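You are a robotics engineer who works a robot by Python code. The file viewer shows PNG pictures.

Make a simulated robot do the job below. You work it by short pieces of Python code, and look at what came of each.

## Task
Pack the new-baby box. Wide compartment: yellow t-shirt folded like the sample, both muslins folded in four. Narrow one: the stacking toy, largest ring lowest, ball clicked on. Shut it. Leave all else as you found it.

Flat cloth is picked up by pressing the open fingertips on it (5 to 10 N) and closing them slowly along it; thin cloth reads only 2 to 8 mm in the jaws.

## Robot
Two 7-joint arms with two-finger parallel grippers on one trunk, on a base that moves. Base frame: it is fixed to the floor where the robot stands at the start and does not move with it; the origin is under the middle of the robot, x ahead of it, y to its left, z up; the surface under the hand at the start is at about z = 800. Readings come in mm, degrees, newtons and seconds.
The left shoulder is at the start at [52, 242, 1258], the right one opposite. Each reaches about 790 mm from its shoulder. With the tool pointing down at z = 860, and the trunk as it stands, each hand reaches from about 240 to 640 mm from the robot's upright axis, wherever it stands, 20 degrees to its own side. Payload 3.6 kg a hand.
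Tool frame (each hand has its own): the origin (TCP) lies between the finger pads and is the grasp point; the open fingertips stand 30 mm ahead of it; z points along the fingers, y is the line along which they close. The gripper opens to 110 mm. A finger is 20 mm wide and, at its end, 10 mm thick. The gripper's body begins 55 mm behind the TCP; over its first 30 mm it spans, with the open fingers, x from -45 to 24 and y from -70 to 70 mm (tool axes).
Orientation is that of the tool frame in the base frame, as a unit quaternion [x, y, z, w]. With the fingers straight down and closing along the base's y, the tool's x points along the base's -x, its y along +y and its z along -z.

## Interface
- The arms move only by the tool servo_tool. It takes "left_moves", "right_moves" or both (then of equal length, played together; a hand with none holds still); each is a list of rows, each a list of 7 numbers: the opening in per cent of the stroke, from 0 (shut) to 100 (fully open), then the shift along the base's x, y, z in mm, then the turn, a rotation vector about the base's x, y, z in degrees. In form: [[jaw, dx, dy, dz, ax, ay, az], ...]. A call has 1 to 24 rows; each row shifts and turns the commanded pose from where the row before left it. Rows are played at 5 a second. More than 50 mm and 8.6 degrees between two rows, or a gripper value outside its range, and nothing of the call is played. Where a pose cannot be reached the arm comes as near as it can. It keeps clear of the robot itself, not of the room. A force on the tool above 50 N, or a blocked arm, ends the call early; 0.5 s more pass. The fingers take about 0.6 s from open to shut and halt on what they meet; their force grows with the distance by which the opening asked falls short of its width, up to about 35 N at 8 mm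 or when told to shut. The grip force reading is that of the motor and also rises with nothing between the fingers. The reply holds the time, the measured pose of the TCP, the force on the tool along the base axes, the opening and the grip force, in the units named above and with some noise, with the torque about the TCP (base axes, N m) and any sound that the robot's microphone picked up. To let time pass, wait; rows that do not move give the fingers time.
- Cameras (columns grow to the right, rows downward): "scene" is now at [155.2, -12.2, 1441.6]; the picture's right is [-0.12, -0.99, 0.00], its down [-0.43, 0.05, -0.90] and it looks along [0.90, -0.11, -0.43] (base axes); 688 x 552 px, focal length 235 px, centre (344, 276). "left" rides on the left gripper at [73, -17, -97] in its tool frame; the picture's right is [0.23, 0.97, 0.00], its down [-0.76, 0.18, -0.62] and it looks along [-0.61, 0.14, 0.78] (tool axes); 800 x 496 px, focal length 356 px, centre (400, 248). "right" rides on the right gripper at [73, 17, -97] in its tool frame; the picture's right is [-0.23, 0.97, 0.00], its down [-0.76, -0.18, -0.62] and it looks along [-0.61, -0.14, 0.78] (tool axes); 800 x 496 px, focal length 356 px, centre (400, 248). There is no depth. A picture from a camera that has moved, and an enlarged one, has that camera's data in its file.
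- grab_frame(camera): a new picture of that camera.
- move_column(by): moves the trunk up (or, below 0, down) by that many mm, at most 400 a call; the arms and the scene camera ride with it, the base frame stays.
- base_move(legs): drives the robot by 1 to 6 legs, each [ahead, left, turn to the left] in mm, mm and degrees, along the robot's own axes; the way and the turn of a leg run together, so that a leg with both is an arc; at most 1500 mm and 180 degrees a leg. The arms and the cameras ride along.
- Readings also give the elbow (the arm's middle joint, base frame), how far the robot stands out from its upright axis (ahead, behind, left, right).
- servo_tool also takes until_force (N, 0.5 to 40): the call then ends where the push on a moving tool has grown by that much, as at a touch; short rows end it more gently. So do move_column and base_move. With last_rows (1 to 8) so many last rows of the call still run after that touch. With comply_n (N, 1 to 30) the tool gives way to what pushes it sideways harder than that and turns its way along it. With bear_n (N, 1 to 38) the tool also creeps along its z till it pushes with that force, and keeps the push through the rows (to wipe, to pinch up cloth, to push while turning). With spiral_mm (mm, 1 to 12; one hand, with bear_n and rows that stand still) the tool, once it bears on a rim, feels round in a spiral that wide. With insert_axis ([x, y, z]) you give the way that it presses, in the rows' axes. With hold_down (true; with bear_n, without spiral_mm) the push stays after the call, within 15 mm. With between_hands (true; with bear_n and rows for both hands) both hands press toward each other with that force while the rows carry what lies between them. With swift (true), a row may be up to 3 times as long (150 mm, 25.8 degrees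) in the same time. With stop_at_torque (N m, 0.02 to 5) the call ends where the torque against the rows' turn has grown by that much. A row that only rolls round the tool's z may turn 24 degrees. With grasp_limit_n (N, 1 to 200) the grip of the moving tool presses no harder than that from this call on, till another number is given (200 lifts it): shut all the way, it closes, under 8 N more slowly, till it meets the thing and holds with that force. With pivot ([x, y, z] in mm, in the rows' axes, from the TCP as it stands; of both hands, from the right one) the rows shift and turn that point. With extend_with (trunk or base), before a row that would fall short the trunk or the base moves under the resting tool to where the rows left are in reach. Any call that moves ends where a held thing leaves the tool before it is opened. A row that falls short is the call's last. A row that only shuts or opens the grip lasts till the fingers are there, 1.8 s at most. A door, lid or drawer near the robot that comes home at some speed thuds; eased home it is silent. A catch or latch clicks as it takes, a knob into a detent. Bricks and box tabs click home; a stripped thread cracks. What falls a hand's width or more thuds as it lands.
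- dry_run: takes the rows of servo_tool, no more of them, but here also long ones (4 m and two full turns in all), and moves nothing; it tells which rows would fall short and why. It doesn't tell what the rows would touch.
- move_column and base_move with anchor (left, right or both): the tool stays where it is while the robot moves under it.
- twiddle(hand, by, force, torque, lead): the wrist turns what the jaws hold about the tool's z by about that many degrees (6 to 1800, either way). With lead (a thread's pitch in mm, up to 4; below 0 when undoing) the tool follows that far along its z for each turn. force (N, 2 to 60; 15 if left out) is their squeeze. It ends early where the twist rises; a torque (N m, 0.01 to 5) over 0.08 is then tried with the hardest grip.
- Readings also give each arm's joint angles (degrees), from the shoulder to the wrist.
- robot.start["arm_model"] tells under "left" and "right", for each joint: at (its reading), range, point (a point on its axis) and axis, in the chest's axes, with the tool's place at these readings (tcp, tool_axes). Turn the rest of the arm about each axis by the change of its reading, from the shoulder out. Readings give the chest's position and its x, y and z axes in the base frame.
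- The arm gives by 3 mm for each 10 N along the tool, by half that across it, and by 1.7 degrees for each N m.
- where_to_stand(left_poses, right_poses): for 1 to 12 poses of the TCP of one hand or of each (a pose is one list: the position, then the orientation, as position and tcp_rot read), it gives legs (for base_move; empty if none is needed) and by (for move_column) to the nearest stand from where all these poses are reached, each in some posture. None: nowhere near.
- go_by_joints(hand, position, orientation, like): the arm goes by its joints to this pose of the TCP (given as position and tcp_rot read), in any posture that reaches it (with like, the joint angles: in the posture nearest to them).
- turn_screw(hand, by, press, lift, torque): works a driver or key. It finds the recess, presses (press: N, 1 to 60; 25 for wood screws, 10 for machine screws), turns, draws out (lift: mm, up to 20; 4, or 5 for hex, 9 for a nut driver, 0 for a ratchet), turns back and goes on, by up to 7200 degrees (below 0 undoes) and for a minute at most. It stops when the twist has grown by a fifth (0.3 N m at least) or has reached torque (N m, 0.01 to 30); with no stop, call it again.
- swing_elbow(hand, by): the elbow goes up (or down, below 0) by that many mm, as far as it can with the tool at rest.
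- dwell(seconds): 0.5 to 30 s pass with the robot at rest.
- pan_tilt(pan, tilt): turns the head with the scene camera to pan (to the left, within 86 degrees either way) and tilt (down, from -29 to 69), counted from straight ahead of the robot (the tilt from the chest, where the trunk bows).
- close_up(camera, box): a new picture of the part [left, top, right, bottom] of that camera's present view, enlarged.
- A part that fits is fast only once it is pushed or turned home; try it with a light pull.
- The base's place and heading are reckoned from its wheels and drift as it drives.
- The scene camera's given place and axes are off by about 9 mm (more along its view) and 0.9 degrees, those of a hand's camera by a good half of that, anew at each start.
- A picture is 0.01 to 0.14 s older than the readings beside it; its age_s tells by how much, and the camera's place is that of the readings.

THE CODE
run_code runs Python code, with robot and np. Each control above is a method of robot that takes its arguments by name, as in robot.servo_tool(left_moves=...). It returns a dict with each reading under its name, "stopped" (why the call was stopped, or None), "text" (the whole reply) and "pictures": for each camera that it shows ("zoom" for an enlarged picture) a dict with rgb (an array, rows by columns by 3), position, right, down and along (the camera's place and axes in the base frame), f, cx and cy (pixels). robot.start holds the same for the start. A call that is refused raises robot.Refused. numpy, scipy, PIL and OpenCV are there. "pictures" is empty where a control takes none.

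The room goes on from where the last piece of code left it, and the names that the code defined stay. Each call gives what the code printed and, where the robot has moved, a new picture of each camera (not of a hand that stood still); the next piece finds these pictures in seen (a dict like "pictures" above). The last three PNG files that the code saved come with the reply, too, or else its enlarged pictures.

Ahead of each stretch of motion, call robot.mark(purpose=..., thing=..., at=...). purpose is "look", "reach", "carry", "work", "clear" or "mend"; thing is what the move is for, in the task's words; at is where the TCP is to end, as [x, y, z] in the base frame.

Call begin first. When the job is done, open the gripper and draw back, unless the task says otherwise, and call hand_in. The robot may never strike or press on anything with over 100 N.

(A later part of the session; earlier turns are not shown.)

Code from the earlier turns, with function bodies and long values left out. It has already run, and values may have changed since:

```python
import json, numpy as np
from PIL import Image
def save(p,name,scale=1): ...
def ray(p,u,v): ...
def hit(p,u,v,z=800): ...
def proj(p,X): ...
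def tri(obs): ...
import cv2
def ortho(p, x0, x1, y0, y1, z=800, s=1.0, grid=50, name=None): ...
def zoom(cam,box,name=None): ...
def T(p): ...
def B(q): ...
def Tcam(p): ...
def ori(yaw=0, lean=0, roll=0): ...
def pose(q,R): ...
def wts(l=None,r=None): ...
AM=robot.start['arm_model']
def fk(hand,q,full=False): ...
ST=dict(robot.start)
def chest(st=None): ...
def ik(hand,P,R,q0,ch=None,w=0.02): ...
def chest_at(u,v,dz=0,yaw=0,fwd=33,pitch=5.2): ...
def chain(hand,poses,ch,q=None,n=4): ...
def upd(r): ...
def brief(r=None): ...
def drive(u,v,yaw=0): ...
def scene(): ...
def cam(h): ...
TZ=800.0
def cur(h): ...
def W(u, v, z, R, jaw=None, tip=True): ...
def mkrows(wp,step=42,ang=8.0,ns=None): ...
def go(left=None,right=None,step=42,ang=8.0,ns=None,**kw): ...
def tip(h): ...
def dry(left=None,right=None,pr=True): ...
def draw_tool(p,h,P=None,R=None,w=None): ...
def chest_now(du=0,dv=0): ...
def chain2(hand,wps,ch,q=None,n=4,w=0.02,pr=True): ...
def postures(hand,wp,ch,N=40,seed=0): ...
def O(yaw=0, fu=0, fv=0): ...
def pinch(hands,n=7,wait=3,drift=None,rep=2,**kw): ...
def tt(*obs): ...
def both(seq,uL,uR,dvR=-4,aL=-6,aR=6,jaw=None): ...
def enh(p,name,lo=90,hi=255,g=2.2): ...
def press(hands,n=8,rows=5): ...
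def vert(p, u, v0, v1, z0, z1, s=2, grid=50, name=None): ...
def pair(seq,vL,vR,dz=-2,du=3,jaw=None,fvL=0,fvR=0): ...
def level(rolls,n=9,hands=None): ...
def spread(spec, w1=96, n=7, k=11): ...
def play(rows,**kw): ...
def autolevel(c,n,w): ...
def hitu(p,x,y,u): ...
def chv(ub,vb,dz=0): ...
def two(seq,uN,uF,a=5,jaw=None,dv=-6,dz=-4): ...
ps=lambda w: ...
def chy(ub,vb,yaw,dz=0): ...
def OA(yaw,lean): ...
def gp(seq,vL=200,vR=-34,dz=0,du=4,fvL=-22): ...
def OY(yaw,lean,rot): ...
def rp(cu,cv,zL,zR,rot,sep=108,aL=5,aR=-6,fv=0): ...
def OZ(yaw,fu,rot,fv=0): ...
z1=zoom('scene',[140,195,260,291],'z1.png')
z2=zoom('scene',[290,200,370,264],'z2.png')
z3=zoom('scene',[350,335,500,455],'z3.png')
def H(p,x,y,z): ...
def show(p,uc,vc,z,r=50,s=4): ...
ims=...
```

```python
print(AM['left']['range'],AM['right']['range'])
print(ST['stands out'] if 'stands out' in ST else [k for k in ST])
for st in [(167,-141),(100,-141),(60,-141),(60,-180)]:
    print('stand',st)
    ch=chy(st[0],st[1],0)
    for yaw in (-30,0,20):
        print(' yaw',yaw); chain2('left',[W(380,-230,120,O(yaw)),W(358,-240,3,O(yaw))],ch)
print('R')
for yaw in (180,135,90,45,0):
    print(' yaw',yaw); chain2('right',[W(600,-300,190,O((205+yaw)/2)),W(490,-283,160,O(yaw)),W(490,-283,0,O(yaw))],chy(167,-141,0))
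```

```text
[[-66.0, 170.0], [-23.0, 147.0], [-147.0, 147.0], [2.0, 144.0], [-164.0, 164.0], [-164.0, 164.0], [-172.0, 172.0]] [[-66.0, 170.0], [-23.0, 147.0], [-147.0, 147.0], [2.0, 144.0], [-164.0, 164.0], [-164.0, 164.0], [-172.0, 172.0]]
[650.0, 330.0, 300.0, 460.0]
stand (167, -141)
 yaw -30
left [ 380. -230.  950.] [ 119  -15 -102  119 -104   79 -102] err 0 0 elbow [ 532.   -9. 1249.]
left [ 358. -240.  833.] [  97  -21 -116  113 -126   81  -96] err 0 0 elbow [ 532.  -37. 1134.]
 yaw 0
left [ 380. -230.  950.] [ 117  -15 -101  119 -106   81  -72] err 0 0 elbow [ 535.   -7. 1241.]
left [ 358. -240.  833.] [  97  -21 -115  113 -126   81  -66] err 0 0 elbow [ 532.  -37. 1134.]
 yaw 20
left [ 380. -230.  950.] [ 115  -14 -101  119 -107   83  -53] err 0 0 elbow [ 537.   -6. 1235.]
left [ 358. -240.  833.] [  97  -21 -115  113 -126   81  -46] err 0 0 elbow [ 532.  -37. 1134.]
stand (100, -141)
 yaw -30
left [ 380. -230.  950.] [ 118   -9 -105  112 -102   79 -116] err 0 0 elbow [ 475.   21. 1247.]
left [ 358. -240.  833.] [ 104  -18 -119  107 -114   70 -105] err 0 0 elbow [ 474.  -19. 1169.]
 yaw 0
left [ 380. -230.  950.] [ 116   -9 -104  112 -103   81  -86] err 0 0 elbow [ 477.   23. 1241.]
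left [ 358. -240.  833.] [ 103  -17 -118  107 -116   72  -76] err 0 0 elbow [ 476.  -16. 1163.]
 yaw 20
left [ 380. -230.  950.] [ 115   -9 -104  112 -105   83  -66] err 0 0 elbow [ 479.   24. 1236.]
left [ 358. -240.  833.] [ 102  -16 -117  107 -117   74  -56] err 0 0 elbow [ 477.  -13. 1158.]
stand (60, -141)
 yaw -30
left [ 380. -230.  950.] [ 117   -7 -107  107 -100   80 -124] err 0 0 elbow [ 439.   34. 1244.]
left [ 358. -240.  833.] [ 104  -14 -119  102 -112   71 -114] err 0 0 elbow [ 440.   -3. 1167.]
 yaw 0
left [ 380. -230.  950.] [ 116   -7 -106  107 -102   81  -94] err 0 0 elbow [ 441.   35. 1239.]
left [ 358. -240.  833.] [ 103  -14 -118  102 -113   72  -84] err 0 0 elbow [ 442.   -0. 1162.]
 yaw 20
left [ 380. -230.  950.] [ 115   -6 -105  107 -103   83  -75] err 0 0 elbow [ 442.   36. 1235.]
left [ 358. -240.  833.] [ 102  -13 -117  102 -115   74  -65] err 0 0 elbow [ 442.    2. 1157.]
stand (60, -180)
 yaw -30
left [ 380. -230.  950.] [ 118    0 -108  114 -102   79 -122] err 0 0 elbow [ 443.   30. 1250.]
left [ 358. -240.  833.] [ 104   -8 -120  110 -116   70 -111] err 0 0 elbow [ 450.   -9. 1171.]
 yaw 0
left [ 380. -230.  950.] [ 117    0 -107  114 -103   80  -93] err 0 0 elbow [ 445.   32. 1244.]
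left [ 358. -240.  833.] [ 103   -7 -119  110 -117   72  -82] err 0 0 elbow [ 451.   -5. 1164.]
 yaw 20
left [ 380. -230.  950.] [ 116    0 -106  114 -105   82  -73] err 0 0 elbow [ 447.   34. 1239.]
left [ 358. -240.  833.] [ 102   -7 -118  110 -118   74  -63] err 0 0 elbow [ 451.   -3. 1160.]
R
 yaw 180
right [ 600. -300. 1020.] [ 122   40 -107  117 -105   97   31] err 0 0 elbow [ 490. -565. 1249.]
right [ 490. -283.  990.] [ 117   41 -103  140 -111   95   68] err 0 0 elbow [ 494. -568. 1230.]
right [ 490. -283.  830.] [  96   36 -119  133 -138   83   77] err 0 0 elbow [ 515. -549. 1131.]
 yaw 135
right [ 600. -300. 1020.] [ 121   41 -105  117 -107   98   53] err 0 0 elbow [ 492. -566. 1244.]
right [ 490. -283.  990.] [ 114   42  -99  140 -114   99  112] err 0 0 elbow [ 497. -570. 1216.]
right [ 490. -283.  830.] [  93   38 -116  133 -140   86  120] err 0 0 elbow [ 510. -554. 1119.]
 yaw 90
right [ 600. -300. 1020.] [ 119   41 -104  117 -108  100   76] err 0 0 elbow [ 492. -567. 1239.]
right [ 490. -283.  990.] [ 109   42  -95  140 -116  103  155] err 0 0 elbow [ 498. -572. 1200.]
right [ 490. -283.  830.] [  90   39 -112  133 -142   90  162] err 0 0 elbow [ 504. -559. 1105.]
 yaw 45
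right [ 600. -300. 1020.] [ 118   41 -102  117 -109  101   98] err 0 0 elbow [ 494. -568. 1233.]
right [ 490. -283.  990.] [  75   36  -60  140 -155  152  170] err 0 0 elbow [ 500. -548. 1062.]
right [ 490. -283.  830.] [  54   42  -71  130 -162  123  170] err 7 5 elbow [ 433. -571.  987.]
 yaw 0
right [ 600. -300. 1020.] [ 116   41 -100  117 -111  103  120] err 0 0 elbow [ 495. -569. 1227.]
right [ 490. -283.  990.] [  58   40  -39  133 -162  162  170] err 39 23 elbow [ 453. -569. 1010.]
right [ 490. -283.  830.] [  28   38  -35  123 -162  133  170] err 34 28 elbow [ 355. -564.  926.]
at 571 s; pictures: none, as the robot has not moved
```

```python
for yaw in (0,30,60,90):
    print(yaw); dry(left=[W(400,-225,150,O(yaw),85),W(358,-240,70,O(yaw)),W(358,-240,3,O(yaw))])
print(ST.get('stands out'), [k for k in ST])
for st in [(170,200),(170,240)]:
    ch=chy(st[0],st[1],0); print('stand',st)
    q=chain2('right',[W(600,-300,190,O(270)),W(490,-283,160,O(330)),W(490,-283,0,O(330))],chy(167,-141,0))
    for yaw in (270,310):
        chain2('right',[W(600,100,160,O(yaw)),W(709,290,110,O(yaw)),W(709,290,20,O(yaw)),W(709,290,120,O(yaw)),W(817,13,100,O(yaw)),W(817,13,0,O(yaw)),W(594,311,5,O(yaw))],ch,q=q)
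    chain2('left',[W(709,290,110,O(0)),W(709,290,15,O(0)),W(598,411,2,O(0))],ch)
```

```text
0
left hand would fall short: row 1, 2, 3 (row 1: the arm would meet the robot's body; short by 51.0 mm and 6.0 degrees; the last pose is in reach with the trunk moved by 100.0 mm)
30
left hand would fall short: row 1, 2, 3 (row 1: the arm would meet the robot's body; short by 25.0 mm and 2.0 degrees; the last pose is in reach with the trunk moved by 100.0 mm)
60
left hand would fall short: row 1, 2, 3 (row 1: the arm would meet the robot's body; short by 31.0 mm and 7.0 degrees; the last pose is in reach with the trunk moved by 150.0 mm)
90
left hand would fall short: row 1, 2, 3 (row 1: the arm would meet the robot's body; short by 27.0 mm and 11.0 degrees; the last pose is in reach with the trunk moved by 150.0 mm)
[650.0, 330.0, 300.0, 460.0] ['stopped', 'text', 'time', 'left_position', 'left_tcp_rot', 'left_wrist_force', 'left_ft_torque', 'left_gripper_width', 'left_finger_force', 'left_joint angles', 'left_elbow', 'right_position', 'right_tcp_rot', 'right_wrist_force', 'right_ft_torque', 'right_gripper_width', 'right_finger_force', 'right_joint angles', 'right_elbow', 'trunk travel left (down, up)', 'robot x, y, heading', 'stands out', 'chest position', 'chest axes', 'head pan, tilt', 'pictures', 'arm_model', "left joints allow a turn about the tool's z of", "right joints allow a turn about the tool's z of", 'left_mean force', 'right_mean force', 'stopped in row 11 (right hand)', 'stopped in row 7 (right hand)', 'stopped in row 7 (left hand)', 'stopped in row 11 (left hand)']
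stand (170, 200)
right [ 600. -300. 1020.] [ 125   39 -111  117 -102   93  -45] err 0 0 elbow [ 488. -562. 1263.]
right [ 490. -283.  990.] [ 126   39 -112  140 -105   85  -79] err 0 0 elbow [ 488. -560. 1265.]
right [ 490. -283.  830.] [ 104   33 -127  133 -133   74  -66] err 0 0 elbow [ 526. -533. 1162.]
right [600. 100. 990.] [ 116   30 -105  114 -108   94  -37] err 0 0 elbow [ 528. -176. 1232.]
right [709. 290. 940.] [ 104  -12 -106   52 -105   95  -56] err 0 0 elbow [ 553.   50. 1175.]
right [709. 290. 850.] [  93  -15 -109   45 -108   87  -55] err 0 0 elbow [ 545.   64. 1118.]
right [709. 290. 950.] [ 105  -12 -105   52 -105   96  -57] err 0 0 elbow [ 552.   50. 1181.]
right [817.  13. 930.] [ 104   17 -110   51 -103   93  -87] err 0 0 elbow [ 560. -109. 1172.]
right [817.  13. 830.] [  92   13 -109   41 -103   84  -87] err 0 0 elbow [ 560.  -86. 1110.]
right [594. 311. 835.] [  92  -10 -108   76 -118   86  -28] err 0 0 elbow [ 553.   38. 1113.]
right [600. 100. 990.] [ 120   29 -109  114 -104   89  -76] err 0 0 elbow [ 526. -171. 1248.]
right [709. 290. 940.] [ 106  -13 -109   52 -100   93  -96] err 0 0 elbow [ 551.   53. 1183.]
right [709. 290. 850.] [  95  -16 -113   45 -103   85  -95] err 0 0 elbow [ 545.   67. 1125.]
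right [709. 290. 950.] [ 107  -13 -109   52 -100   94  -96] err 0 0 elbow [ 551.   52. 1189.]
right [817.  13. 930.] [ 105   17 -114   51  -98   91 -126] err 0 0 elbow [ 560. -107. 1179.]
right [817.  13. 830.] [  93   12 -113   41  -98   82 -127] err 0 0 elbow [ 561.  -84. 1115.]
right [594. 311. 835.] [  95  -11 -111   76 -113   82  -66] err 0 0 elbow [ 553.   42. 1125.]
left [709. 290. 940.] [ 114   19 -117   86  -98   83 -143] err 0 0 elbow [ 552.  515. 1222.]
left [709. 290. 845.] [ 103   16 -119   81 -102   74 -139] err 0 0 elbow [ 562.  503. 1164.]
left [598. 411. 832.] [ 109   42 -129  115 -117   68 -125] err 0 0 elbow [ 501.  633. 1180.]
stand (170, 240)
right [ 600. -300. 1020.] [ 125   39 -111  117 -102   93  -45] err 0 0 elbow [ 488. -562. 1263.]
right [ 490. -283.  990.] [ 126   39 -112  140 -105   85  -79] err 0 0 elbow [ 488. -560. 1265.]
right [ 490. -283.  830.] [ 104   33 -127  133 -133   74  -66] err 0 0 elbow [ 526. -533. 1162.]
right [600. 100. 990.] [ 118   37 -107  118 -108   93  -41] err 0 0 elbow [ 509. -169. 1234.]
right [709. 290. 940.] [ 106   -4 -106   63 -105   93  -53] err 0 0 elbow [ 562.   46. 1184.]
right [709. 290. 850.] [  95   -6 -109   57 -108   85  -51] err 0 0 elbow [ 560.   58. 1127.]
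right [709. 290. 950.] [ 107   -4 -106   63 -104   94  -54] err 0 0 elbow [ 562.   46. 1190.]
right [817.  13. 930.] [ 105   22 -112   52 -102   92  -90] err 0 0 elbow [ 553.  -94. 1175.]
right [817.  13. 830.] [  93   18 -110   42 -101   83  -90] err 0 0 elbow [ 556.  -71. 1113.]
right [594. 311. 835.] [  93   -3 -108   85 -120   85  -25] err 0 0 elbow [ 562.   38. 1117.]
right [600. 100. 990.] [ 122   36 -112  118 -104   89  -80] err 0 0 elbow [ 506. -165. 1250.]
right [709. 290. 940.] [ 108   -5 -110   63 -100   90  -93] err 0 0 elbow [ 561.   49. 1193.]
right [709. 290. 850.] [  97   -7 -113   57 -103   82  -91] err 0 0 elbow [ 560.   61. 1135.]
right [709. 290. 950.] [ 109   -4 -109   63 -100   91  -93] err 0 0 elbow [ 561.   48. 1199.]
right [817.  13. 930.] [ 106   21 -116   52  -97   90 -130] err 0 0 elbow [ 554.  -91. 1181.]
right [817.  13. 830.] [  94   17 -114   42  -97   81 -130] err 0 0 elbow [ 557.  -69. 1118.]
right [594. 311. 835.] [  96   -4 -111   85 -115   81  -64] err 0 0 elbow [ 562.   43. 1131.]
left [709. 290. 940.] [ 113   12 -115   81  -97   84 -141] err 0 0 elbow [ 560.  522. 1218.]
left [709. 290. 845.] [ 102   10 -118   76 -101   75 -138] err 0 0 elbow [ 566.  509. 1159.]
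left [598. 411. 832.] [ 107   36 -127  114 -117   68 -120] err 0 0 elbow [ 522.  643. 1178.]
at 571 s; pictures: scene
```

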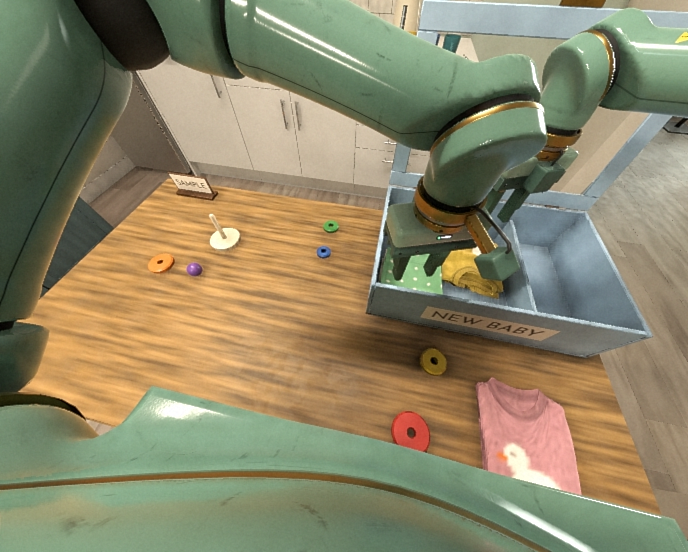

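```python
for yaw in (0,30):
    o=wts(ps([W(358,-240,130,O(yaw)),W(358,-240,3,O(yaw))]),ps([W(490,-283,120,O(320)),W(490,-283,0,O(320))]))
# equivalent dry runs for a stand further back (targets shifted forward)
for back in (60,80,100):
    for yaw in (0,30):
        print(back,yaw,end=' ');dry(left=[W(400+back,-225,150,O(yaw),85),W(358+back,-240,70,O(yaw)),W(358+back,-240,3,O(yaw))])
```

```text
legs: [[-75.0, 75.0, 0.0]]
by: 0.0
legs: [[-75.0, 75.0, 0.0]]
by: 0.0
60 0 left hand would fall short: row 2, 3 (row 2: the arm would meet the robot's body; short by 73.0 mm and 0.0 degrees; another posture of the arm reaches the last pose)
60 30 every row is in reach
80 0 left hand would fall short: row 2 (row 2: the arm would meet the robot's body; short by 20.0 mm and 0.0 degrees; another posture of the arm reaches the last pose)
80 30 every row is in reach
100 0 every row is in reach
100 30 every row is in reach
at 571 s; pictures: scene
```

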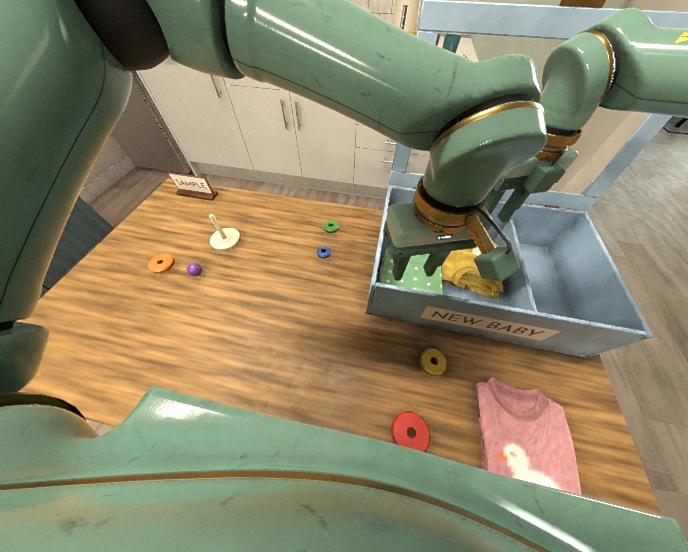

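```python
robot.mark(purpose='reach',thing='red ring (largest)',at=B([358,-240,TZ+33]).round().tolist())
drive(82,-141,0)
s1=scene(); zr=None
print(proj(s1,B([360,-238,TZ+13])),proj(s1,B([489,-277,TZ+13])))
wl=[W(420,-215,170,O(26),70),W(358,-240,75,O(30),88)]
t=dry(left=wl+[W(358,-240,3,O(30))])
if 'every row' in t:
    go(left=wl)
brief()
a1=cam('left'); save(a1,'a1.png')
```

```text
[413.65278614 380.85426048] [434.4219019  322.29287084]
every row is in reach
left T [ 356.5 -239.5  904.6] z [ 0. -0. -1.] x [-0.86 -0.5  -0.  ] w 88.1 gf 0.1 F [-0.1, 0.0, -0.9] q [ 110  -12 -109  110 -109   79  -52]
right T [ 632.  -328.6 1020. ] z [-0.05 -0.01 -1.  ] x [ 0.9   0.43 -0.05] w 41.0 gf 0.1 F [0.0, -0.4, -0.6] q [ 120   32 -112   85 -101  100   -8]
t 573.8 stopped: None base [  83.9 -137.8] 12.9 chest [ 146.6 -142.  1163.4] pitch 9.8
at 574 s; pictures: scene, right, left, a1.png
```

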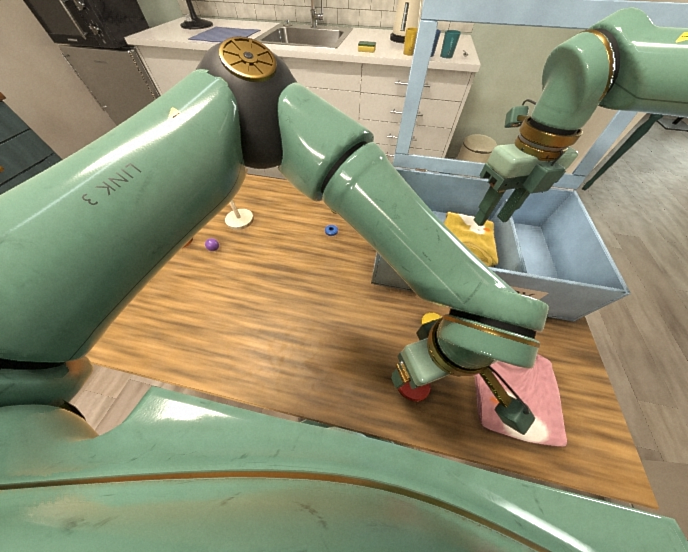

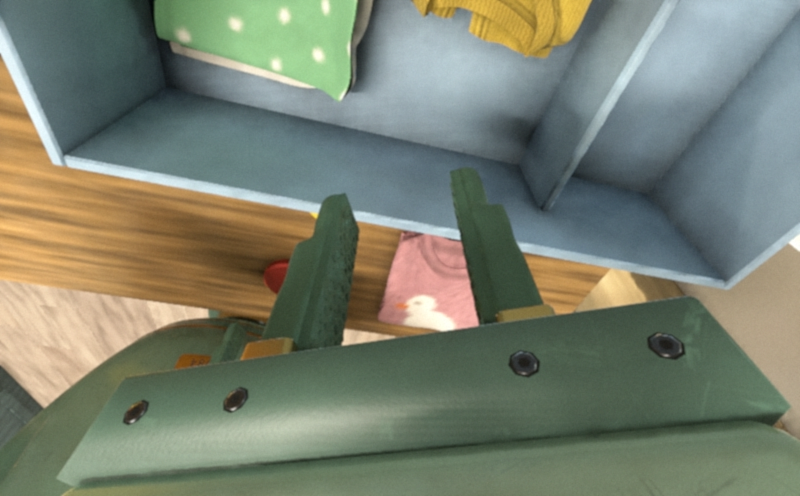

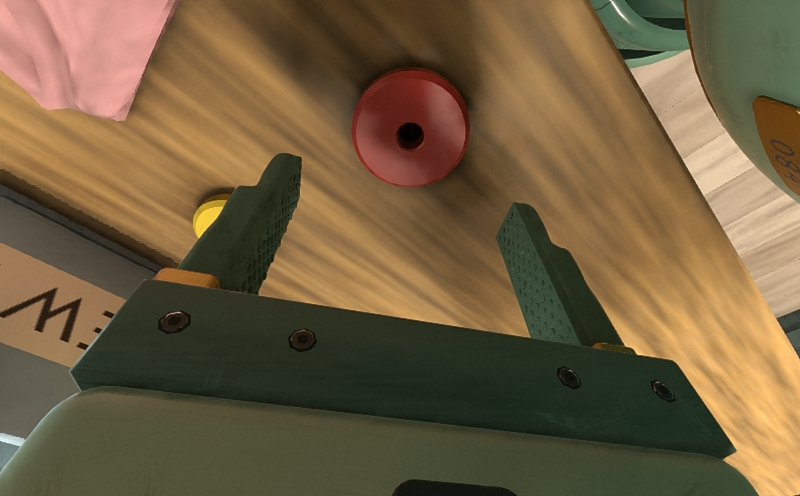

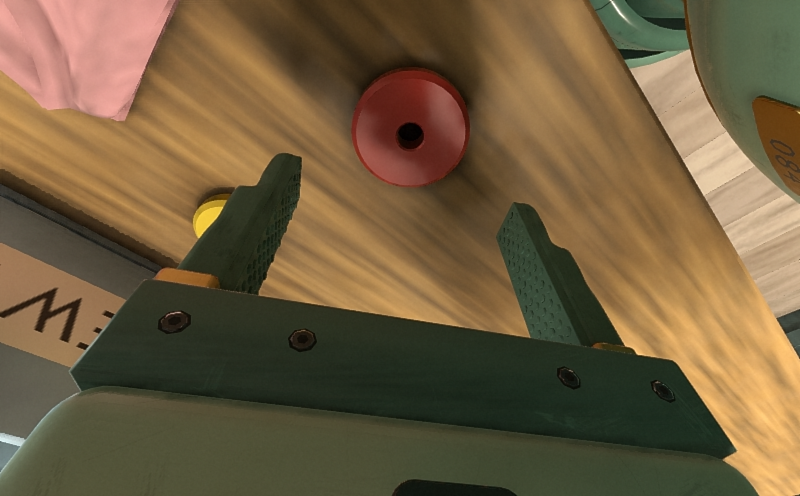

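```python
def tool2b(h,p):
    P,R=cur(h);return P+R.apply(p)
def b2tool(h,X):
    P,R=cur(h);return R.inv().apply(np.array(X)-P)
def mark_pts(p,pts,name,col=(0,255,255)):
    im=np.ascontiguousarray(p['rgb']).astype(np.uint8).copy()
    for X in pts:
        x,y=proj(p,X);cv2.circle(im,(int(round(x)),int(round(y))),2,col,-1)
    Image.fromarray(im).save(name)
w=ST['left_gripper_width']/2
pts=[tool2b('left',[x,y*w,z]) for x in(-10,10) for y in(-1,1) for z in(30,15,0)]
za=zoom('left',[230,40,570,260])
mark_pts(za,pts,'za.png')
zr=zoom('left',[340,60,480,195],'zr.png')
print(zr['rgb'].shape)
print(H(a1,410,135,13))
```

```text
(496, 800, 3)
[ 351.8 -237.4]
at 574 s; pictures: za.png, zr.png
```

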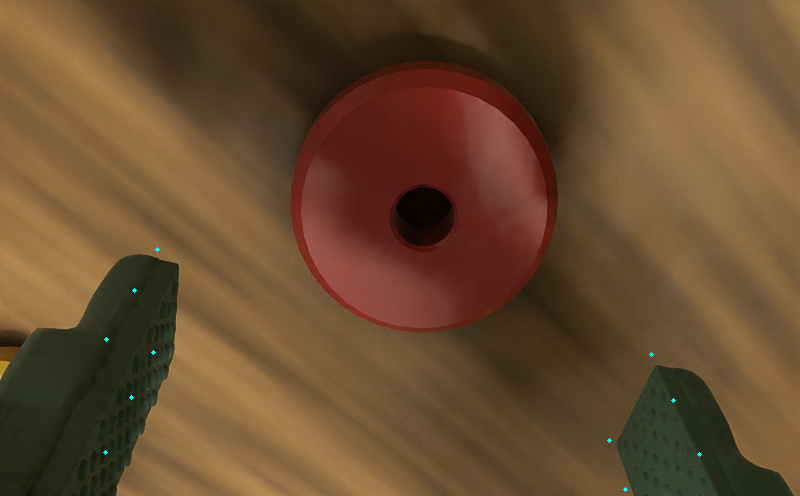

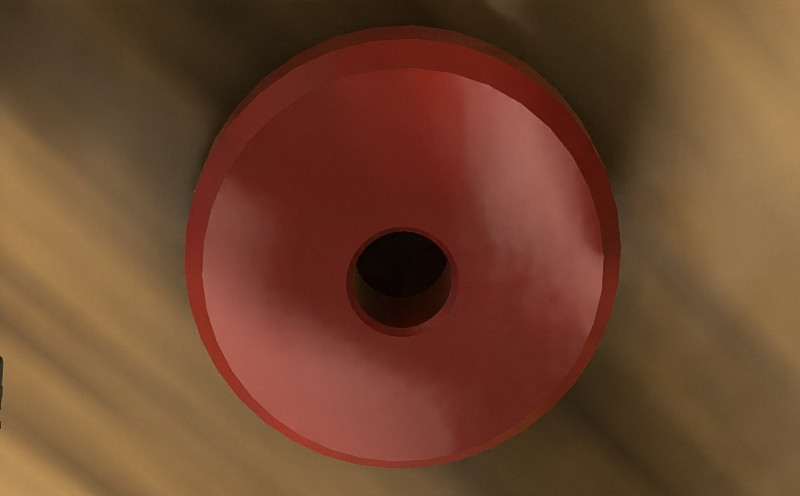

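```python
X=hit(zr,402,281,TZ+14); print(T(X), b2tool('left',X).round(1))
print('dia',np.linalg.norm(hit(zr,186,265,TZ+11)-hit(zr,620,250,TZ+11)))
CB={'left':np.array([0.,2.5,0]),'right':np.zeros(3)}
Xc=X-cur('left')[1].apply(CB['left']); c=T(Xc); print(c)
go(left=[W(c[0],c[1],25,O(30),84),W(c[0],c[1],3.5,O(30),82)],step=[30,12])
print(tip('left'),ST['left_wrist_force'])
play({'left':[[0,0,0,0,0,0,0]]},grasp_limit_n=18)
brief()
a2=cam('left'); zr2=zoom('left',[280,120,520,290],'zr2.png')
```

```text
[ 351.9 -236.9  814. ] [ 2.7  4.8 90.6]
dia 63.94762319126321
[ 353.2 -239.1  814. ]
[ 353.7 -238.9    3.5] [-0.3, -0.2, -0.8]
left T [ 354.2 -239.8  834.3] z [-0. -0. -1.] x [-0.87 -0.5   0.  ] w 64.7 gf 16.7 F [-1.2, -0.3, 0.8] q [ 103  -15 -117  105 -115   73  -49]
right T [ 631.9 -328.6 1019.9] z [-0.05 -0.01 -1.  ] x [ 0.9   0.43 -0.05] w 41.0 gf 0.1 F [-0.1, -1.1, -0.3] q [ 120   32 -112   85 -101  100   -8]
t 576.4 stopped: None base [  83.9 -137.8] 12.9 chest [ 146.4 -142.  1163.4] pitch 9.8
at 576 s; pictures: scene, left, zr2.png
```

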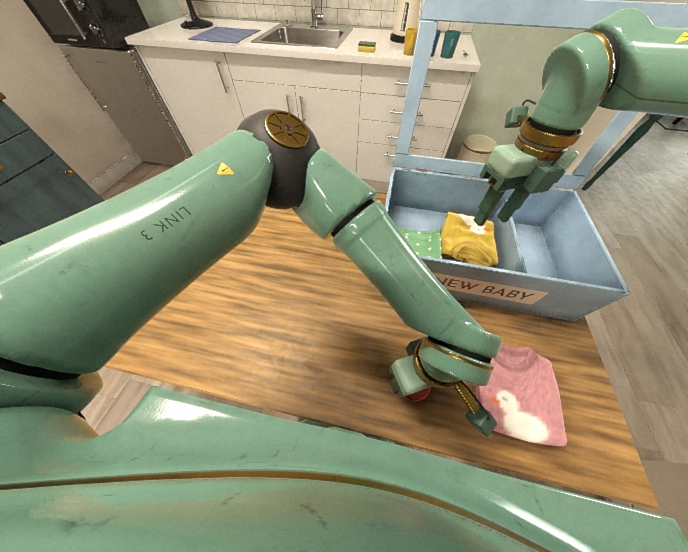

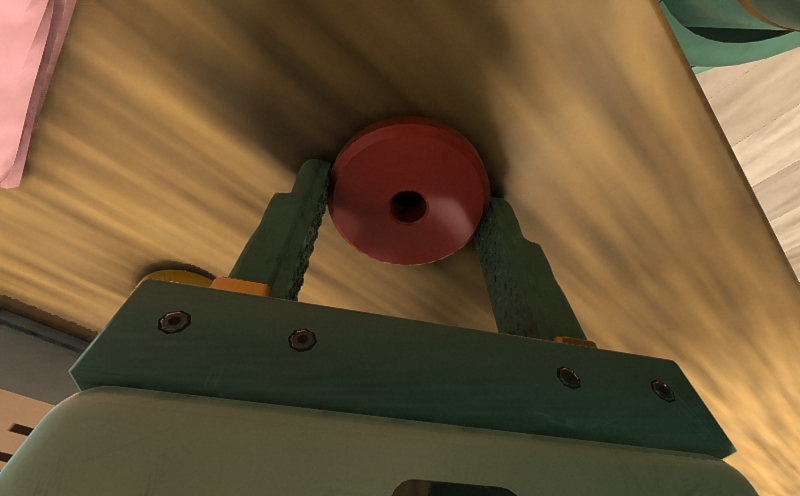

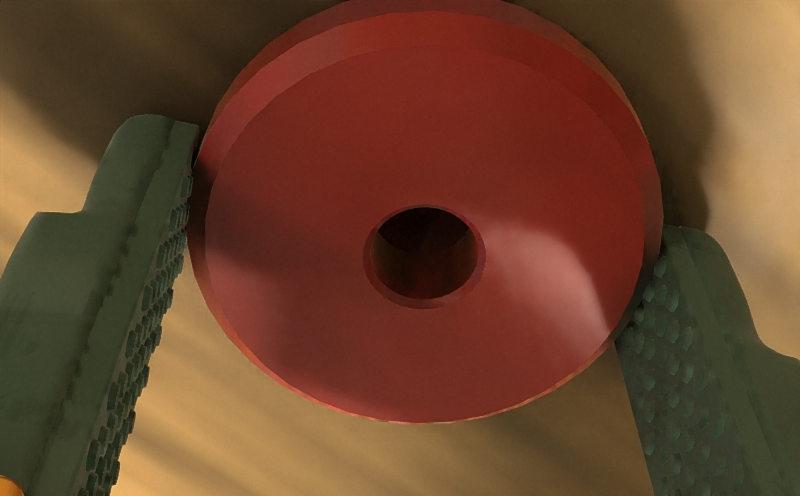

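```python
for zz in (10,12,14,16):
    X=hit(zr2,424,256,TZ+zz);print(zz,T(X),b2tool('left',X).round(1),'dia',np.linalg.norm(hit(zr2,188,230,TZ+zz-3)-hit(zr2,663,215,TZ+zz-3)).round(1))
print(tt((zr,402,281),(zr2,424,256)))
robot.mark(purpose='reach',thing='yellow ring (left hand carries the red ring clear)',at=B([491,-283,TZ+30]).round().tolist())
wl=[W(358,-238,60,O(30)),W(440,-90,150,O(28)),W(520,-20,170,O(25)),W(560,-10,175,O(25))]
wr=[W(625,-330,192,O(220,1)),W(560,-320,190,O(275)),W(500,-290,160,O(325),70),W(488,-283,75,O(340),74)]
t=dry(left=wl,right=wr+[]) 
if t.count('every row')>=1 and 'short' not in t:
    go(left=wl,right=wr)
brief()
b1=cam('right')
```

```text
10 [ 353.4 -236.4  810. ] [-1.   3.4 24.3] dia 65.2
12 [ 352.5 -237.3  812. ] [ 0.2  3.  22.3] dia 64.1
14 [ 351.6 -238.2  814. ] [ 1.4  2.7 20.3] dia 63.1
16 [ 350.7 -239.   816. ] [ 2.6  2.4 18.3] dia 62.0
(array([ 353.3, -235.9,    9.5]), [array([-2.3, -0.1]), array([2.8, 0.2])])
every row is in reach
left T [ 560.1  -10.5 1005.4] z [ 0.  0. -1.] x [-0.91 -0.42 -0.  ] w 64.7 gf 17.0 F [-0.7, -0.2, -1.1] q [ 126   30 -117  106  -96   86 -113]
right T [ 487.7 -283.2  905.1] z [-0.   -0.01 -1.  ] x [-0.94  0.35  0.  ] w 72.5 gf 0.2 F [0.0, -0.6, -0.1] q [ 114   34 -120  121 -112   77  -98]
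t 580.6 stopped: None base [  83.9 -137.8] 12.9 chest [ 146.3 -142.  1164.4] pitch 9.7
at 581 s; pictures: scene, right, left
```

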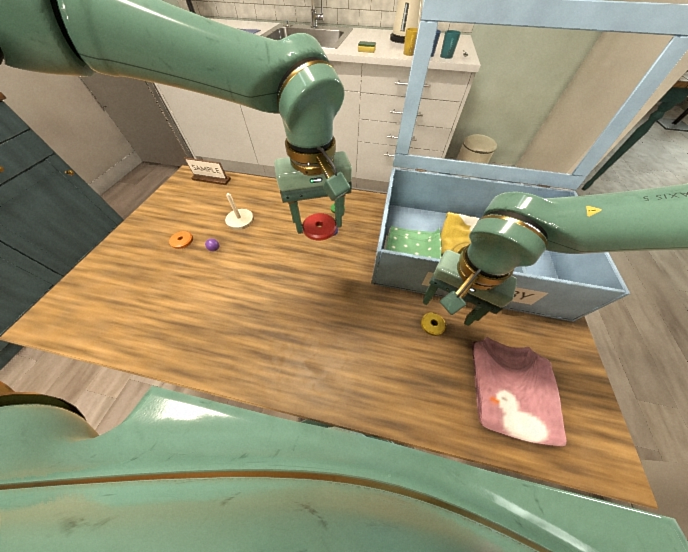

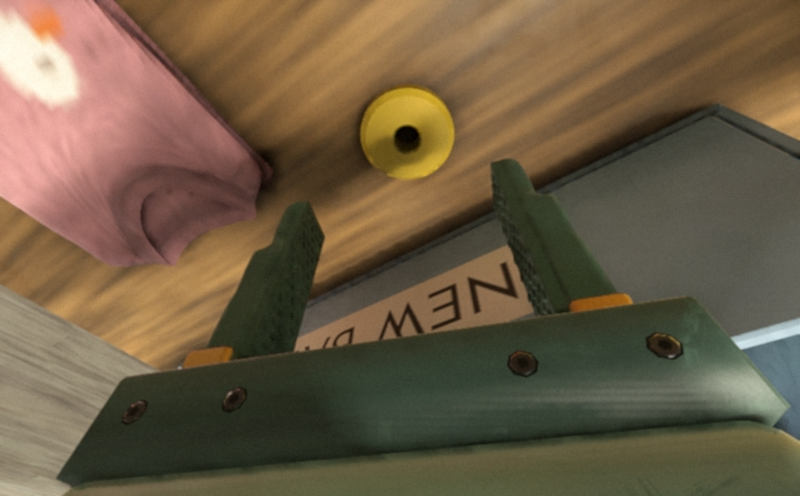

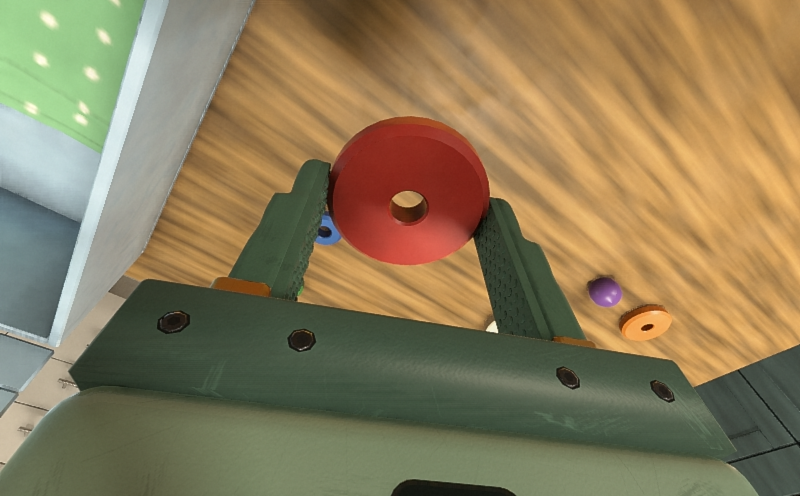

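```python
INH={'left':b2tool('left',B([0,0,0]))*0+np.array([-1.0,3.4,24.3])}
w=ST['right_gripper_width']/2
pts=[tool2b('right',[x,y*w,z]) for x in(-8.5,8.5) for y in(-1,1) for z in(30,15,0)]
za=zoom('right',[260,70,560,280])
mark_pts(za,pts,'za.png')
zy=zoom('right',[340,70,480,195],'zy.png')
print([proj(za,X).round() for X in pts[0::3]], za['f'])
```

```text
[array([196., 378.]), array([589., 301.]), array([161., 301.]), array([581., 212.])] 841.6
at 581 s; pictures: za.png, zy.png
```

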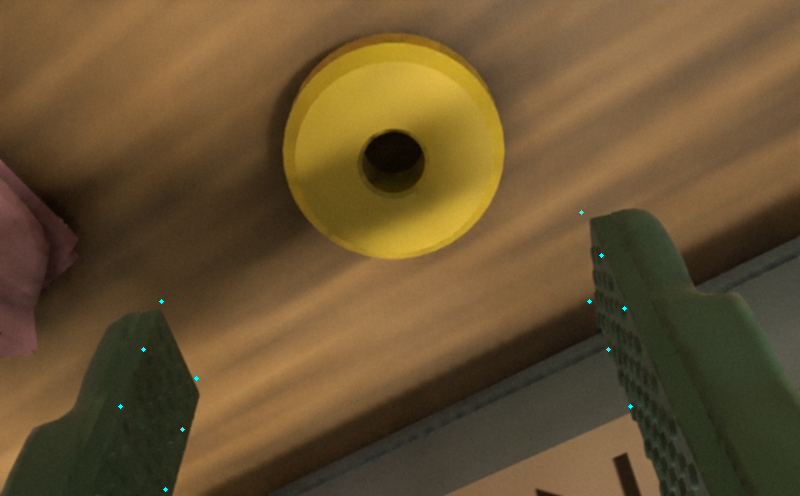

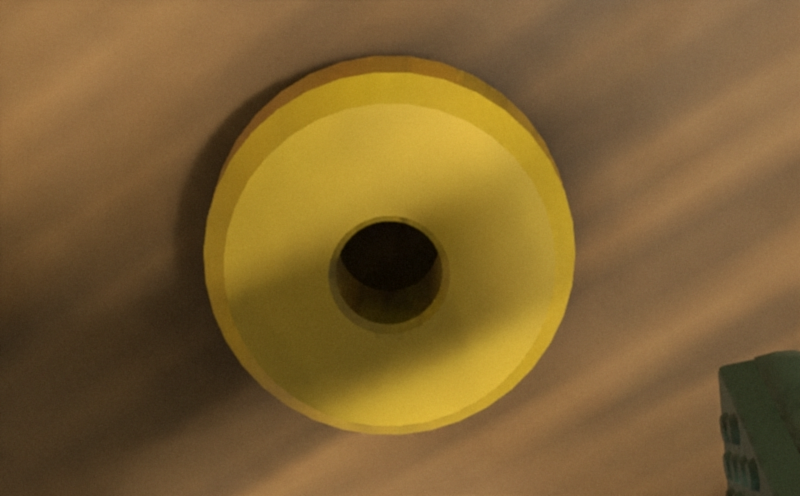

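```python
CB['right']=np.array([-1.8,0.8,0])
X=hit(zy,389,274,TZ+9); print(T(X), b2tool('right',X).round(1))
print('dia',np.linalg.norm(hit(zy,204,255,TZ+6)-hit(zy,575,255,TZ+6)))
c=T(X-cur('right')[1].apply(CB['right'])); print(c)
go(right=[W(c[0],c[1],22,O(350),72),W(c[0],c[1],-0.5,O(350),70)],step=[30,12])
print(tip('right'),ST['right_wrist_force'])
play({'right':[[0,0,0,0,0,0,0]]},grasp_limit_n=18)
brief()
zy2=zoom('right',[280,100,540,290],'zy2.png')
```

```text
[ 490.9 -280.9  809. ] [-2.3  3.8 96.1]
dia 52.59303010678925
[ 488.9 -281.   809. ]
[ 489.1 -280.9   -1. ] [-0.2, -0.6, 0.2]
left T [ 559.6  -10.3 1005.1] z [ 0.01  0.   -1.  ] x [-0.91 -0.42 -0.01] w 64.7 gf 17.1 F [-0.5, 0.1, -1.0] q [ 126   30 -117  106  -96   86 -113]
right T [ 489.  -281.   828.9] z [ 0.  0. -1.] x [-0.98  0.17 -0.  ] w 51.1 gf 15.7 F [0.1, -0.7, 0.3] q [ 105   31 -125  116 -120   69 -102]
t 583.5 stopped: None base [  83.9 -137.8] 12.9 chest [ 146.3 -142.  1164.4] pitch 9.7
at 584 s; pictures: scene, right, zy2.png
```

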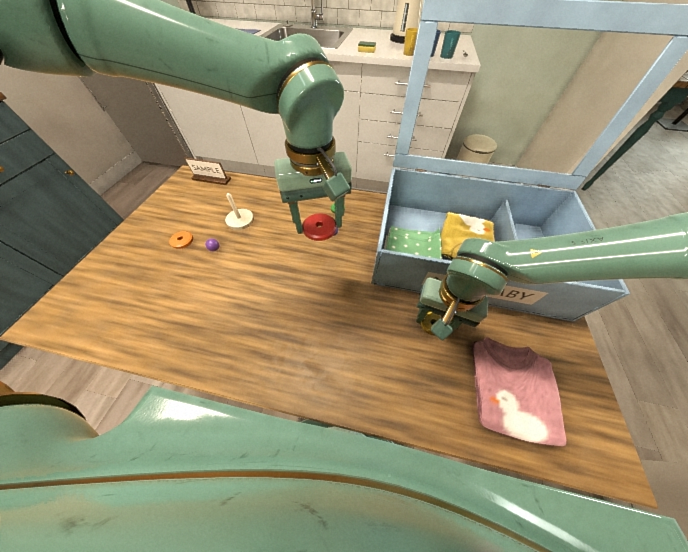

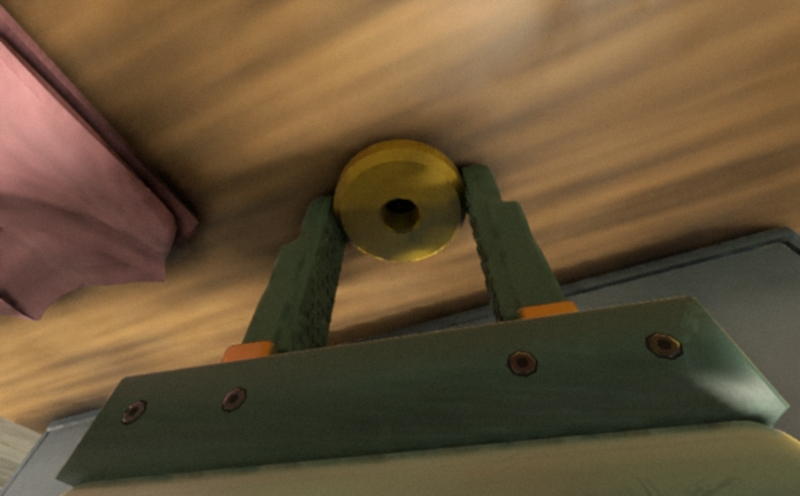

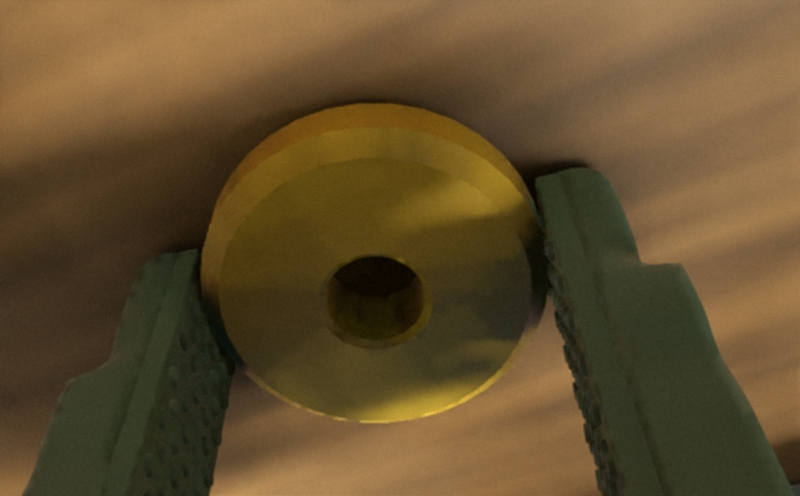

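```python
for zz in (8,10,12,14):
    X=hit(zy2,377,300,TZ+zz);print(zz,T(X),b2tool('right',X).round(1),'dia',np.linalg.norm(hit(zy2,200,285,TZ+zz-3)-hit(zy2,548,268,TZ+zz-3)).round(1))
print(tt((zy,389,274),(zy2,377,300)))
yel_tool={zz:b2tool('right',hit(zy2,377,300,TZ+zz)) for zz in (8,9,10,11,12,13,14)}
robot.mark(purpose='carry',thing='red and yellow rings to the stacking toy post',at=B([706,292,TZ+150]).round().tolist())
go(right=[W(489,-281,40,O(350)),W(480,-281,150,O(335))])
drive(170,215,0)
robot.pan_tilt(pan=0,tilt=56) if False else None
brief()
```

```text
8 [ 491.8 -281.2  808. ] [-2.8  0.1 20.9] dia 53.2
10 [ 490.6 -280.7  810. ] [-1.5  0.4 18.9] dia 52.3
12 [ 489.4 -280.2  812. ] [-0.2  0.7 16.9] dia 51.5
14 [ 488.2 -279.7  814. ] [ 1.1  1.  14.9] dia 50.6
(array([ 490.4, -280.7,   10.3]), [array([ 0., -0.]), array([0., 0.])])
left T [ 649.5  349.6 1005.6] z [ 0.  0. -1.] x [-0.91 -0.42 -0.01] w 64.7 gf 16.7 F [-0.2, -0.1, -0.5] q [ 126   30 -117  106  -96   86 -113]
right T [570.5  78.8 980.7] z [ 0.  0. -1.] x [-0.91  0.42  0.  ] w 51.1 gf 16.4 F [-0.1, -0.7, -0.1] q [ 123   37 -114  125 -104   85  -98]
t 587.3 stopped: None base [174.5 221.2] 12.9 chest [ 236.1  217.2 1164.3] pitch 9.7
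at 587 s; pictures: scene, right, left
```

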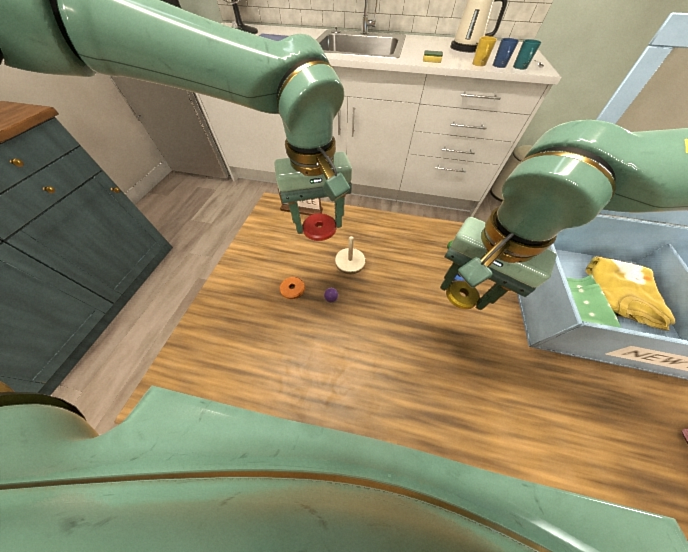

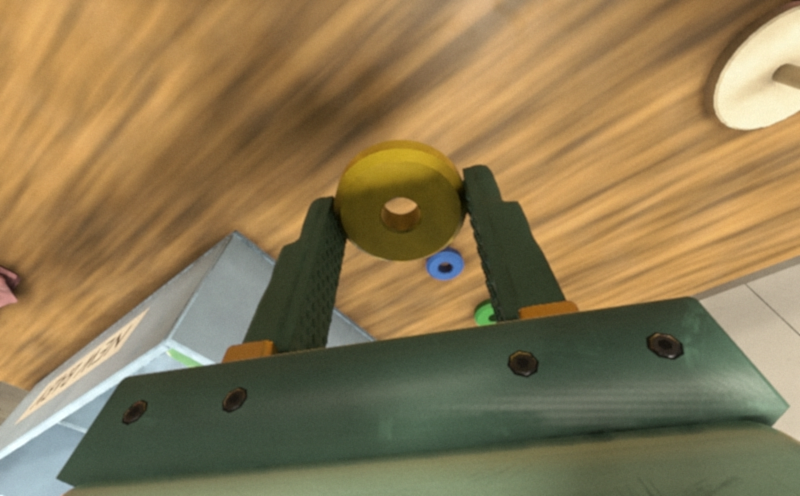

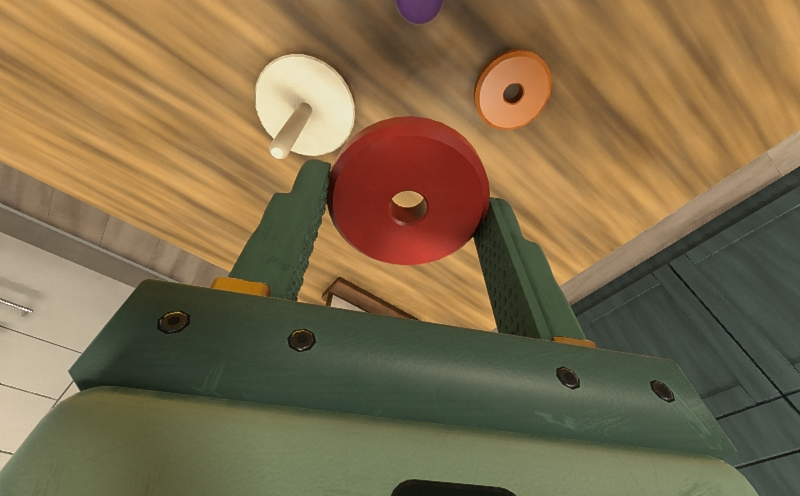

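```python
INH['right']=np.array([-1.3,0.4,18.6])
pl1=zoom('left',[230,45,390,170],'pl1.png')
ps1=zoom('scene',[270,220,390,316],'ps1.png')
pl1f=cam('left'); pr1f=cam('right'); s2=scene()
po1=zoom('left',[440,35,590,140],'po1.png')
```

```text
at 587 s; pictures: pl1.png, ps1.png, po1.png
```

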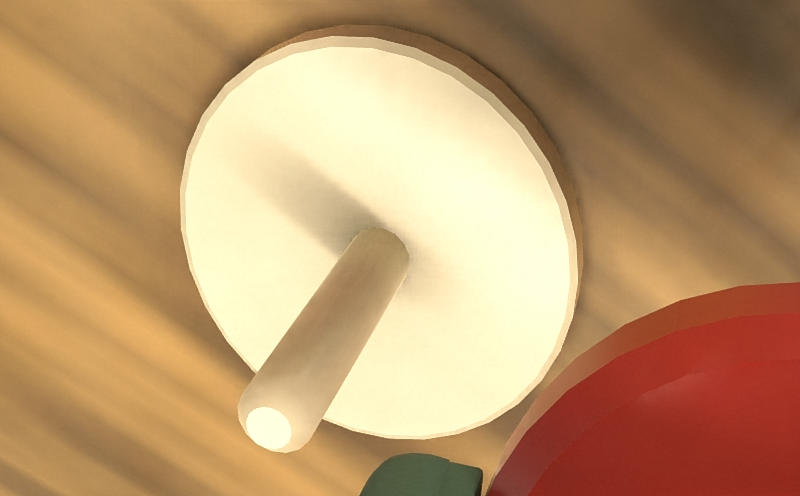

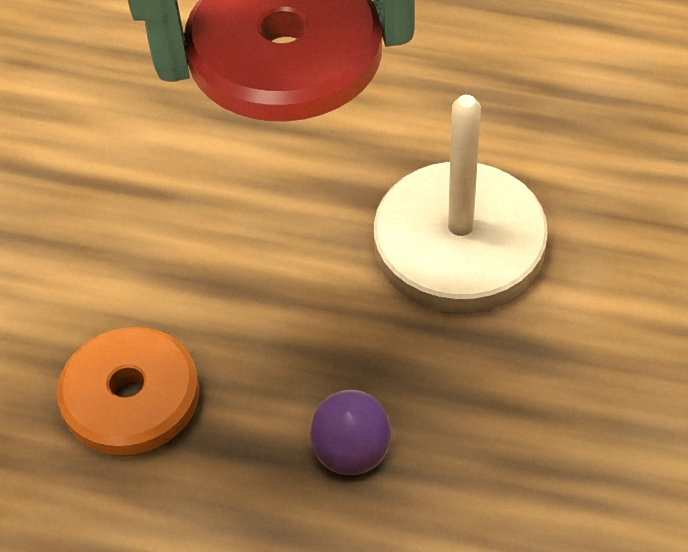

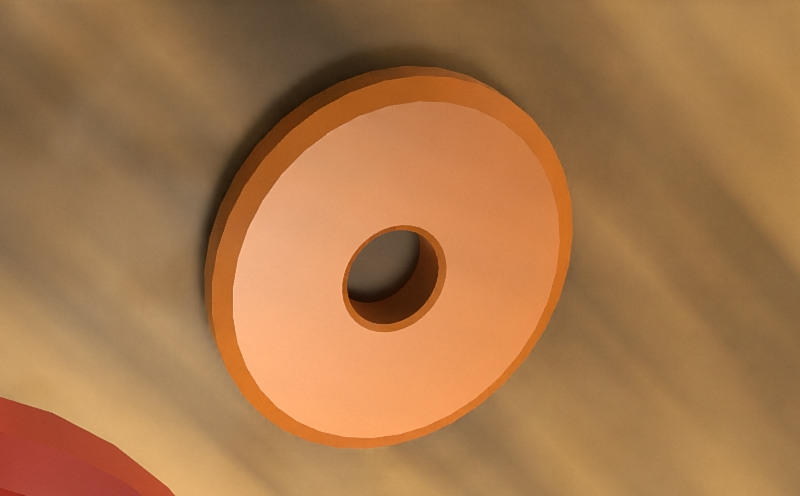

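```python
for zz in (8,10,12,14): print('foot',zz,H(pl1,381,256,zz), 'dia',np.linalg.norm(hit(pl1,180,200,TZ+zz-1.5)-hit(pl1,577,275,TZ+zz-1.5)).round(1))
for zz in (86,88,90,92,94,96): print('top',zz,H(pl1,268,428,zz))
print('tri top',tt((pl1,268,428),(ps1,466,101)),'tri foot',tt((pl1,381,256),(ps1,461,227)))
print('scene: foot',H(ps1,461,227,13),'top',[H(ps1,466,101,z) for z in (90,95)],'orange',H(ps1,126,381,13),'ball',H(ps1,351,432,16))
print('L orange',H(po1,394,278,10))
print('R foot',H(pr1f,781,73,10),'blue',H(pr1f,445,266,10))
```

```text
foot 8 [711.4 300.9] dia 79.4
foot 10 [710.6 300.9] dia 78.9
foot 12 [709.7 301. ] dia 78.4
foot 14 [708.9 301. ] dia 77.8
top 86 [714.8 300.4]
top 88 [713.6 300.4]
top 90 [712.5 300.4]
top 92 [711.3 300.4]
top 94 [710.2 300.5]
top 96 [709.  300.5]
tri top (array([712.8, 298.3,  91.9]), [array([-16.2,  -1.5]), array([-5.6,  2.2])]) tri foot (array([711. , 298.5,  11.7]), [array([-13.3,  -3.3]), array([-5.6,  1.4])])
scene: foot [711.2 296. ] top [array([716.1, 296.6]), array([711.5, 295.8])] orange [601.8 417.6] ball [596.1 318.9]
L orange [599.7 423.4]
R foot [720.1 297.8] blue [726.3  15.7]
at 587 s; pictures: none, as the robot has not moved
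```

```python
def over(h,post,ztip,R,inh=None,jaw=None):
    inh=INH[h] if inh is None else inh
    d=T(R.apply([inh[0],inh[1],0]))
    return W(post[0]-d[0],post[1]-d[1],ztip,R,jaw)
POST={'left':np.array([710.7,300.6])}
robot.mark(purpose='carry',thing='red ring onto the post',at=B([711,299,TZ+50]).round().tolist())
wl=[over('left',POST['left']+[-8,6],135,O(25)),over('left',POST['left'],106,O(25))]
t=dry(left=wl+[over('left',POST['left'],20,O(25))])
if 'every row' in t: go(left=wl,step=[35,15])
brief()
q1=zoom('scene',[315,205,395,269],'q1.png'); q2=zoom('left',[300,60,520,270],'q2.png')
print(T(tool2b('left',INH['left'])))
```

```text
every row is in reach
left T [711.3 298.6 934.9] z [ 0.  0. -1.] x [-0.91 -0.42 -0.  ] w 64.7 gf 16.7 F [-0.5, 0.2, -0.9] q [ 114   16 -118   84  -97   81 -117]
right T [570.9  80.  980.5] z [ 0.  0. -1.] x [-0.91  0.42  0.  ] w 51.1 gf 16.8 F [-0.1, -0.5, 0.0] q [ 123   37 -114  125 -104   85  -98]
t 588.9 stopped: None base [174.5 221.3] 12.9 chest [ 236.6  218.2 1164.3] pitch 9.7
[710.8 302.1 910.6]
at 589 s; pictures: scene, left, q1.png, q2.png
```

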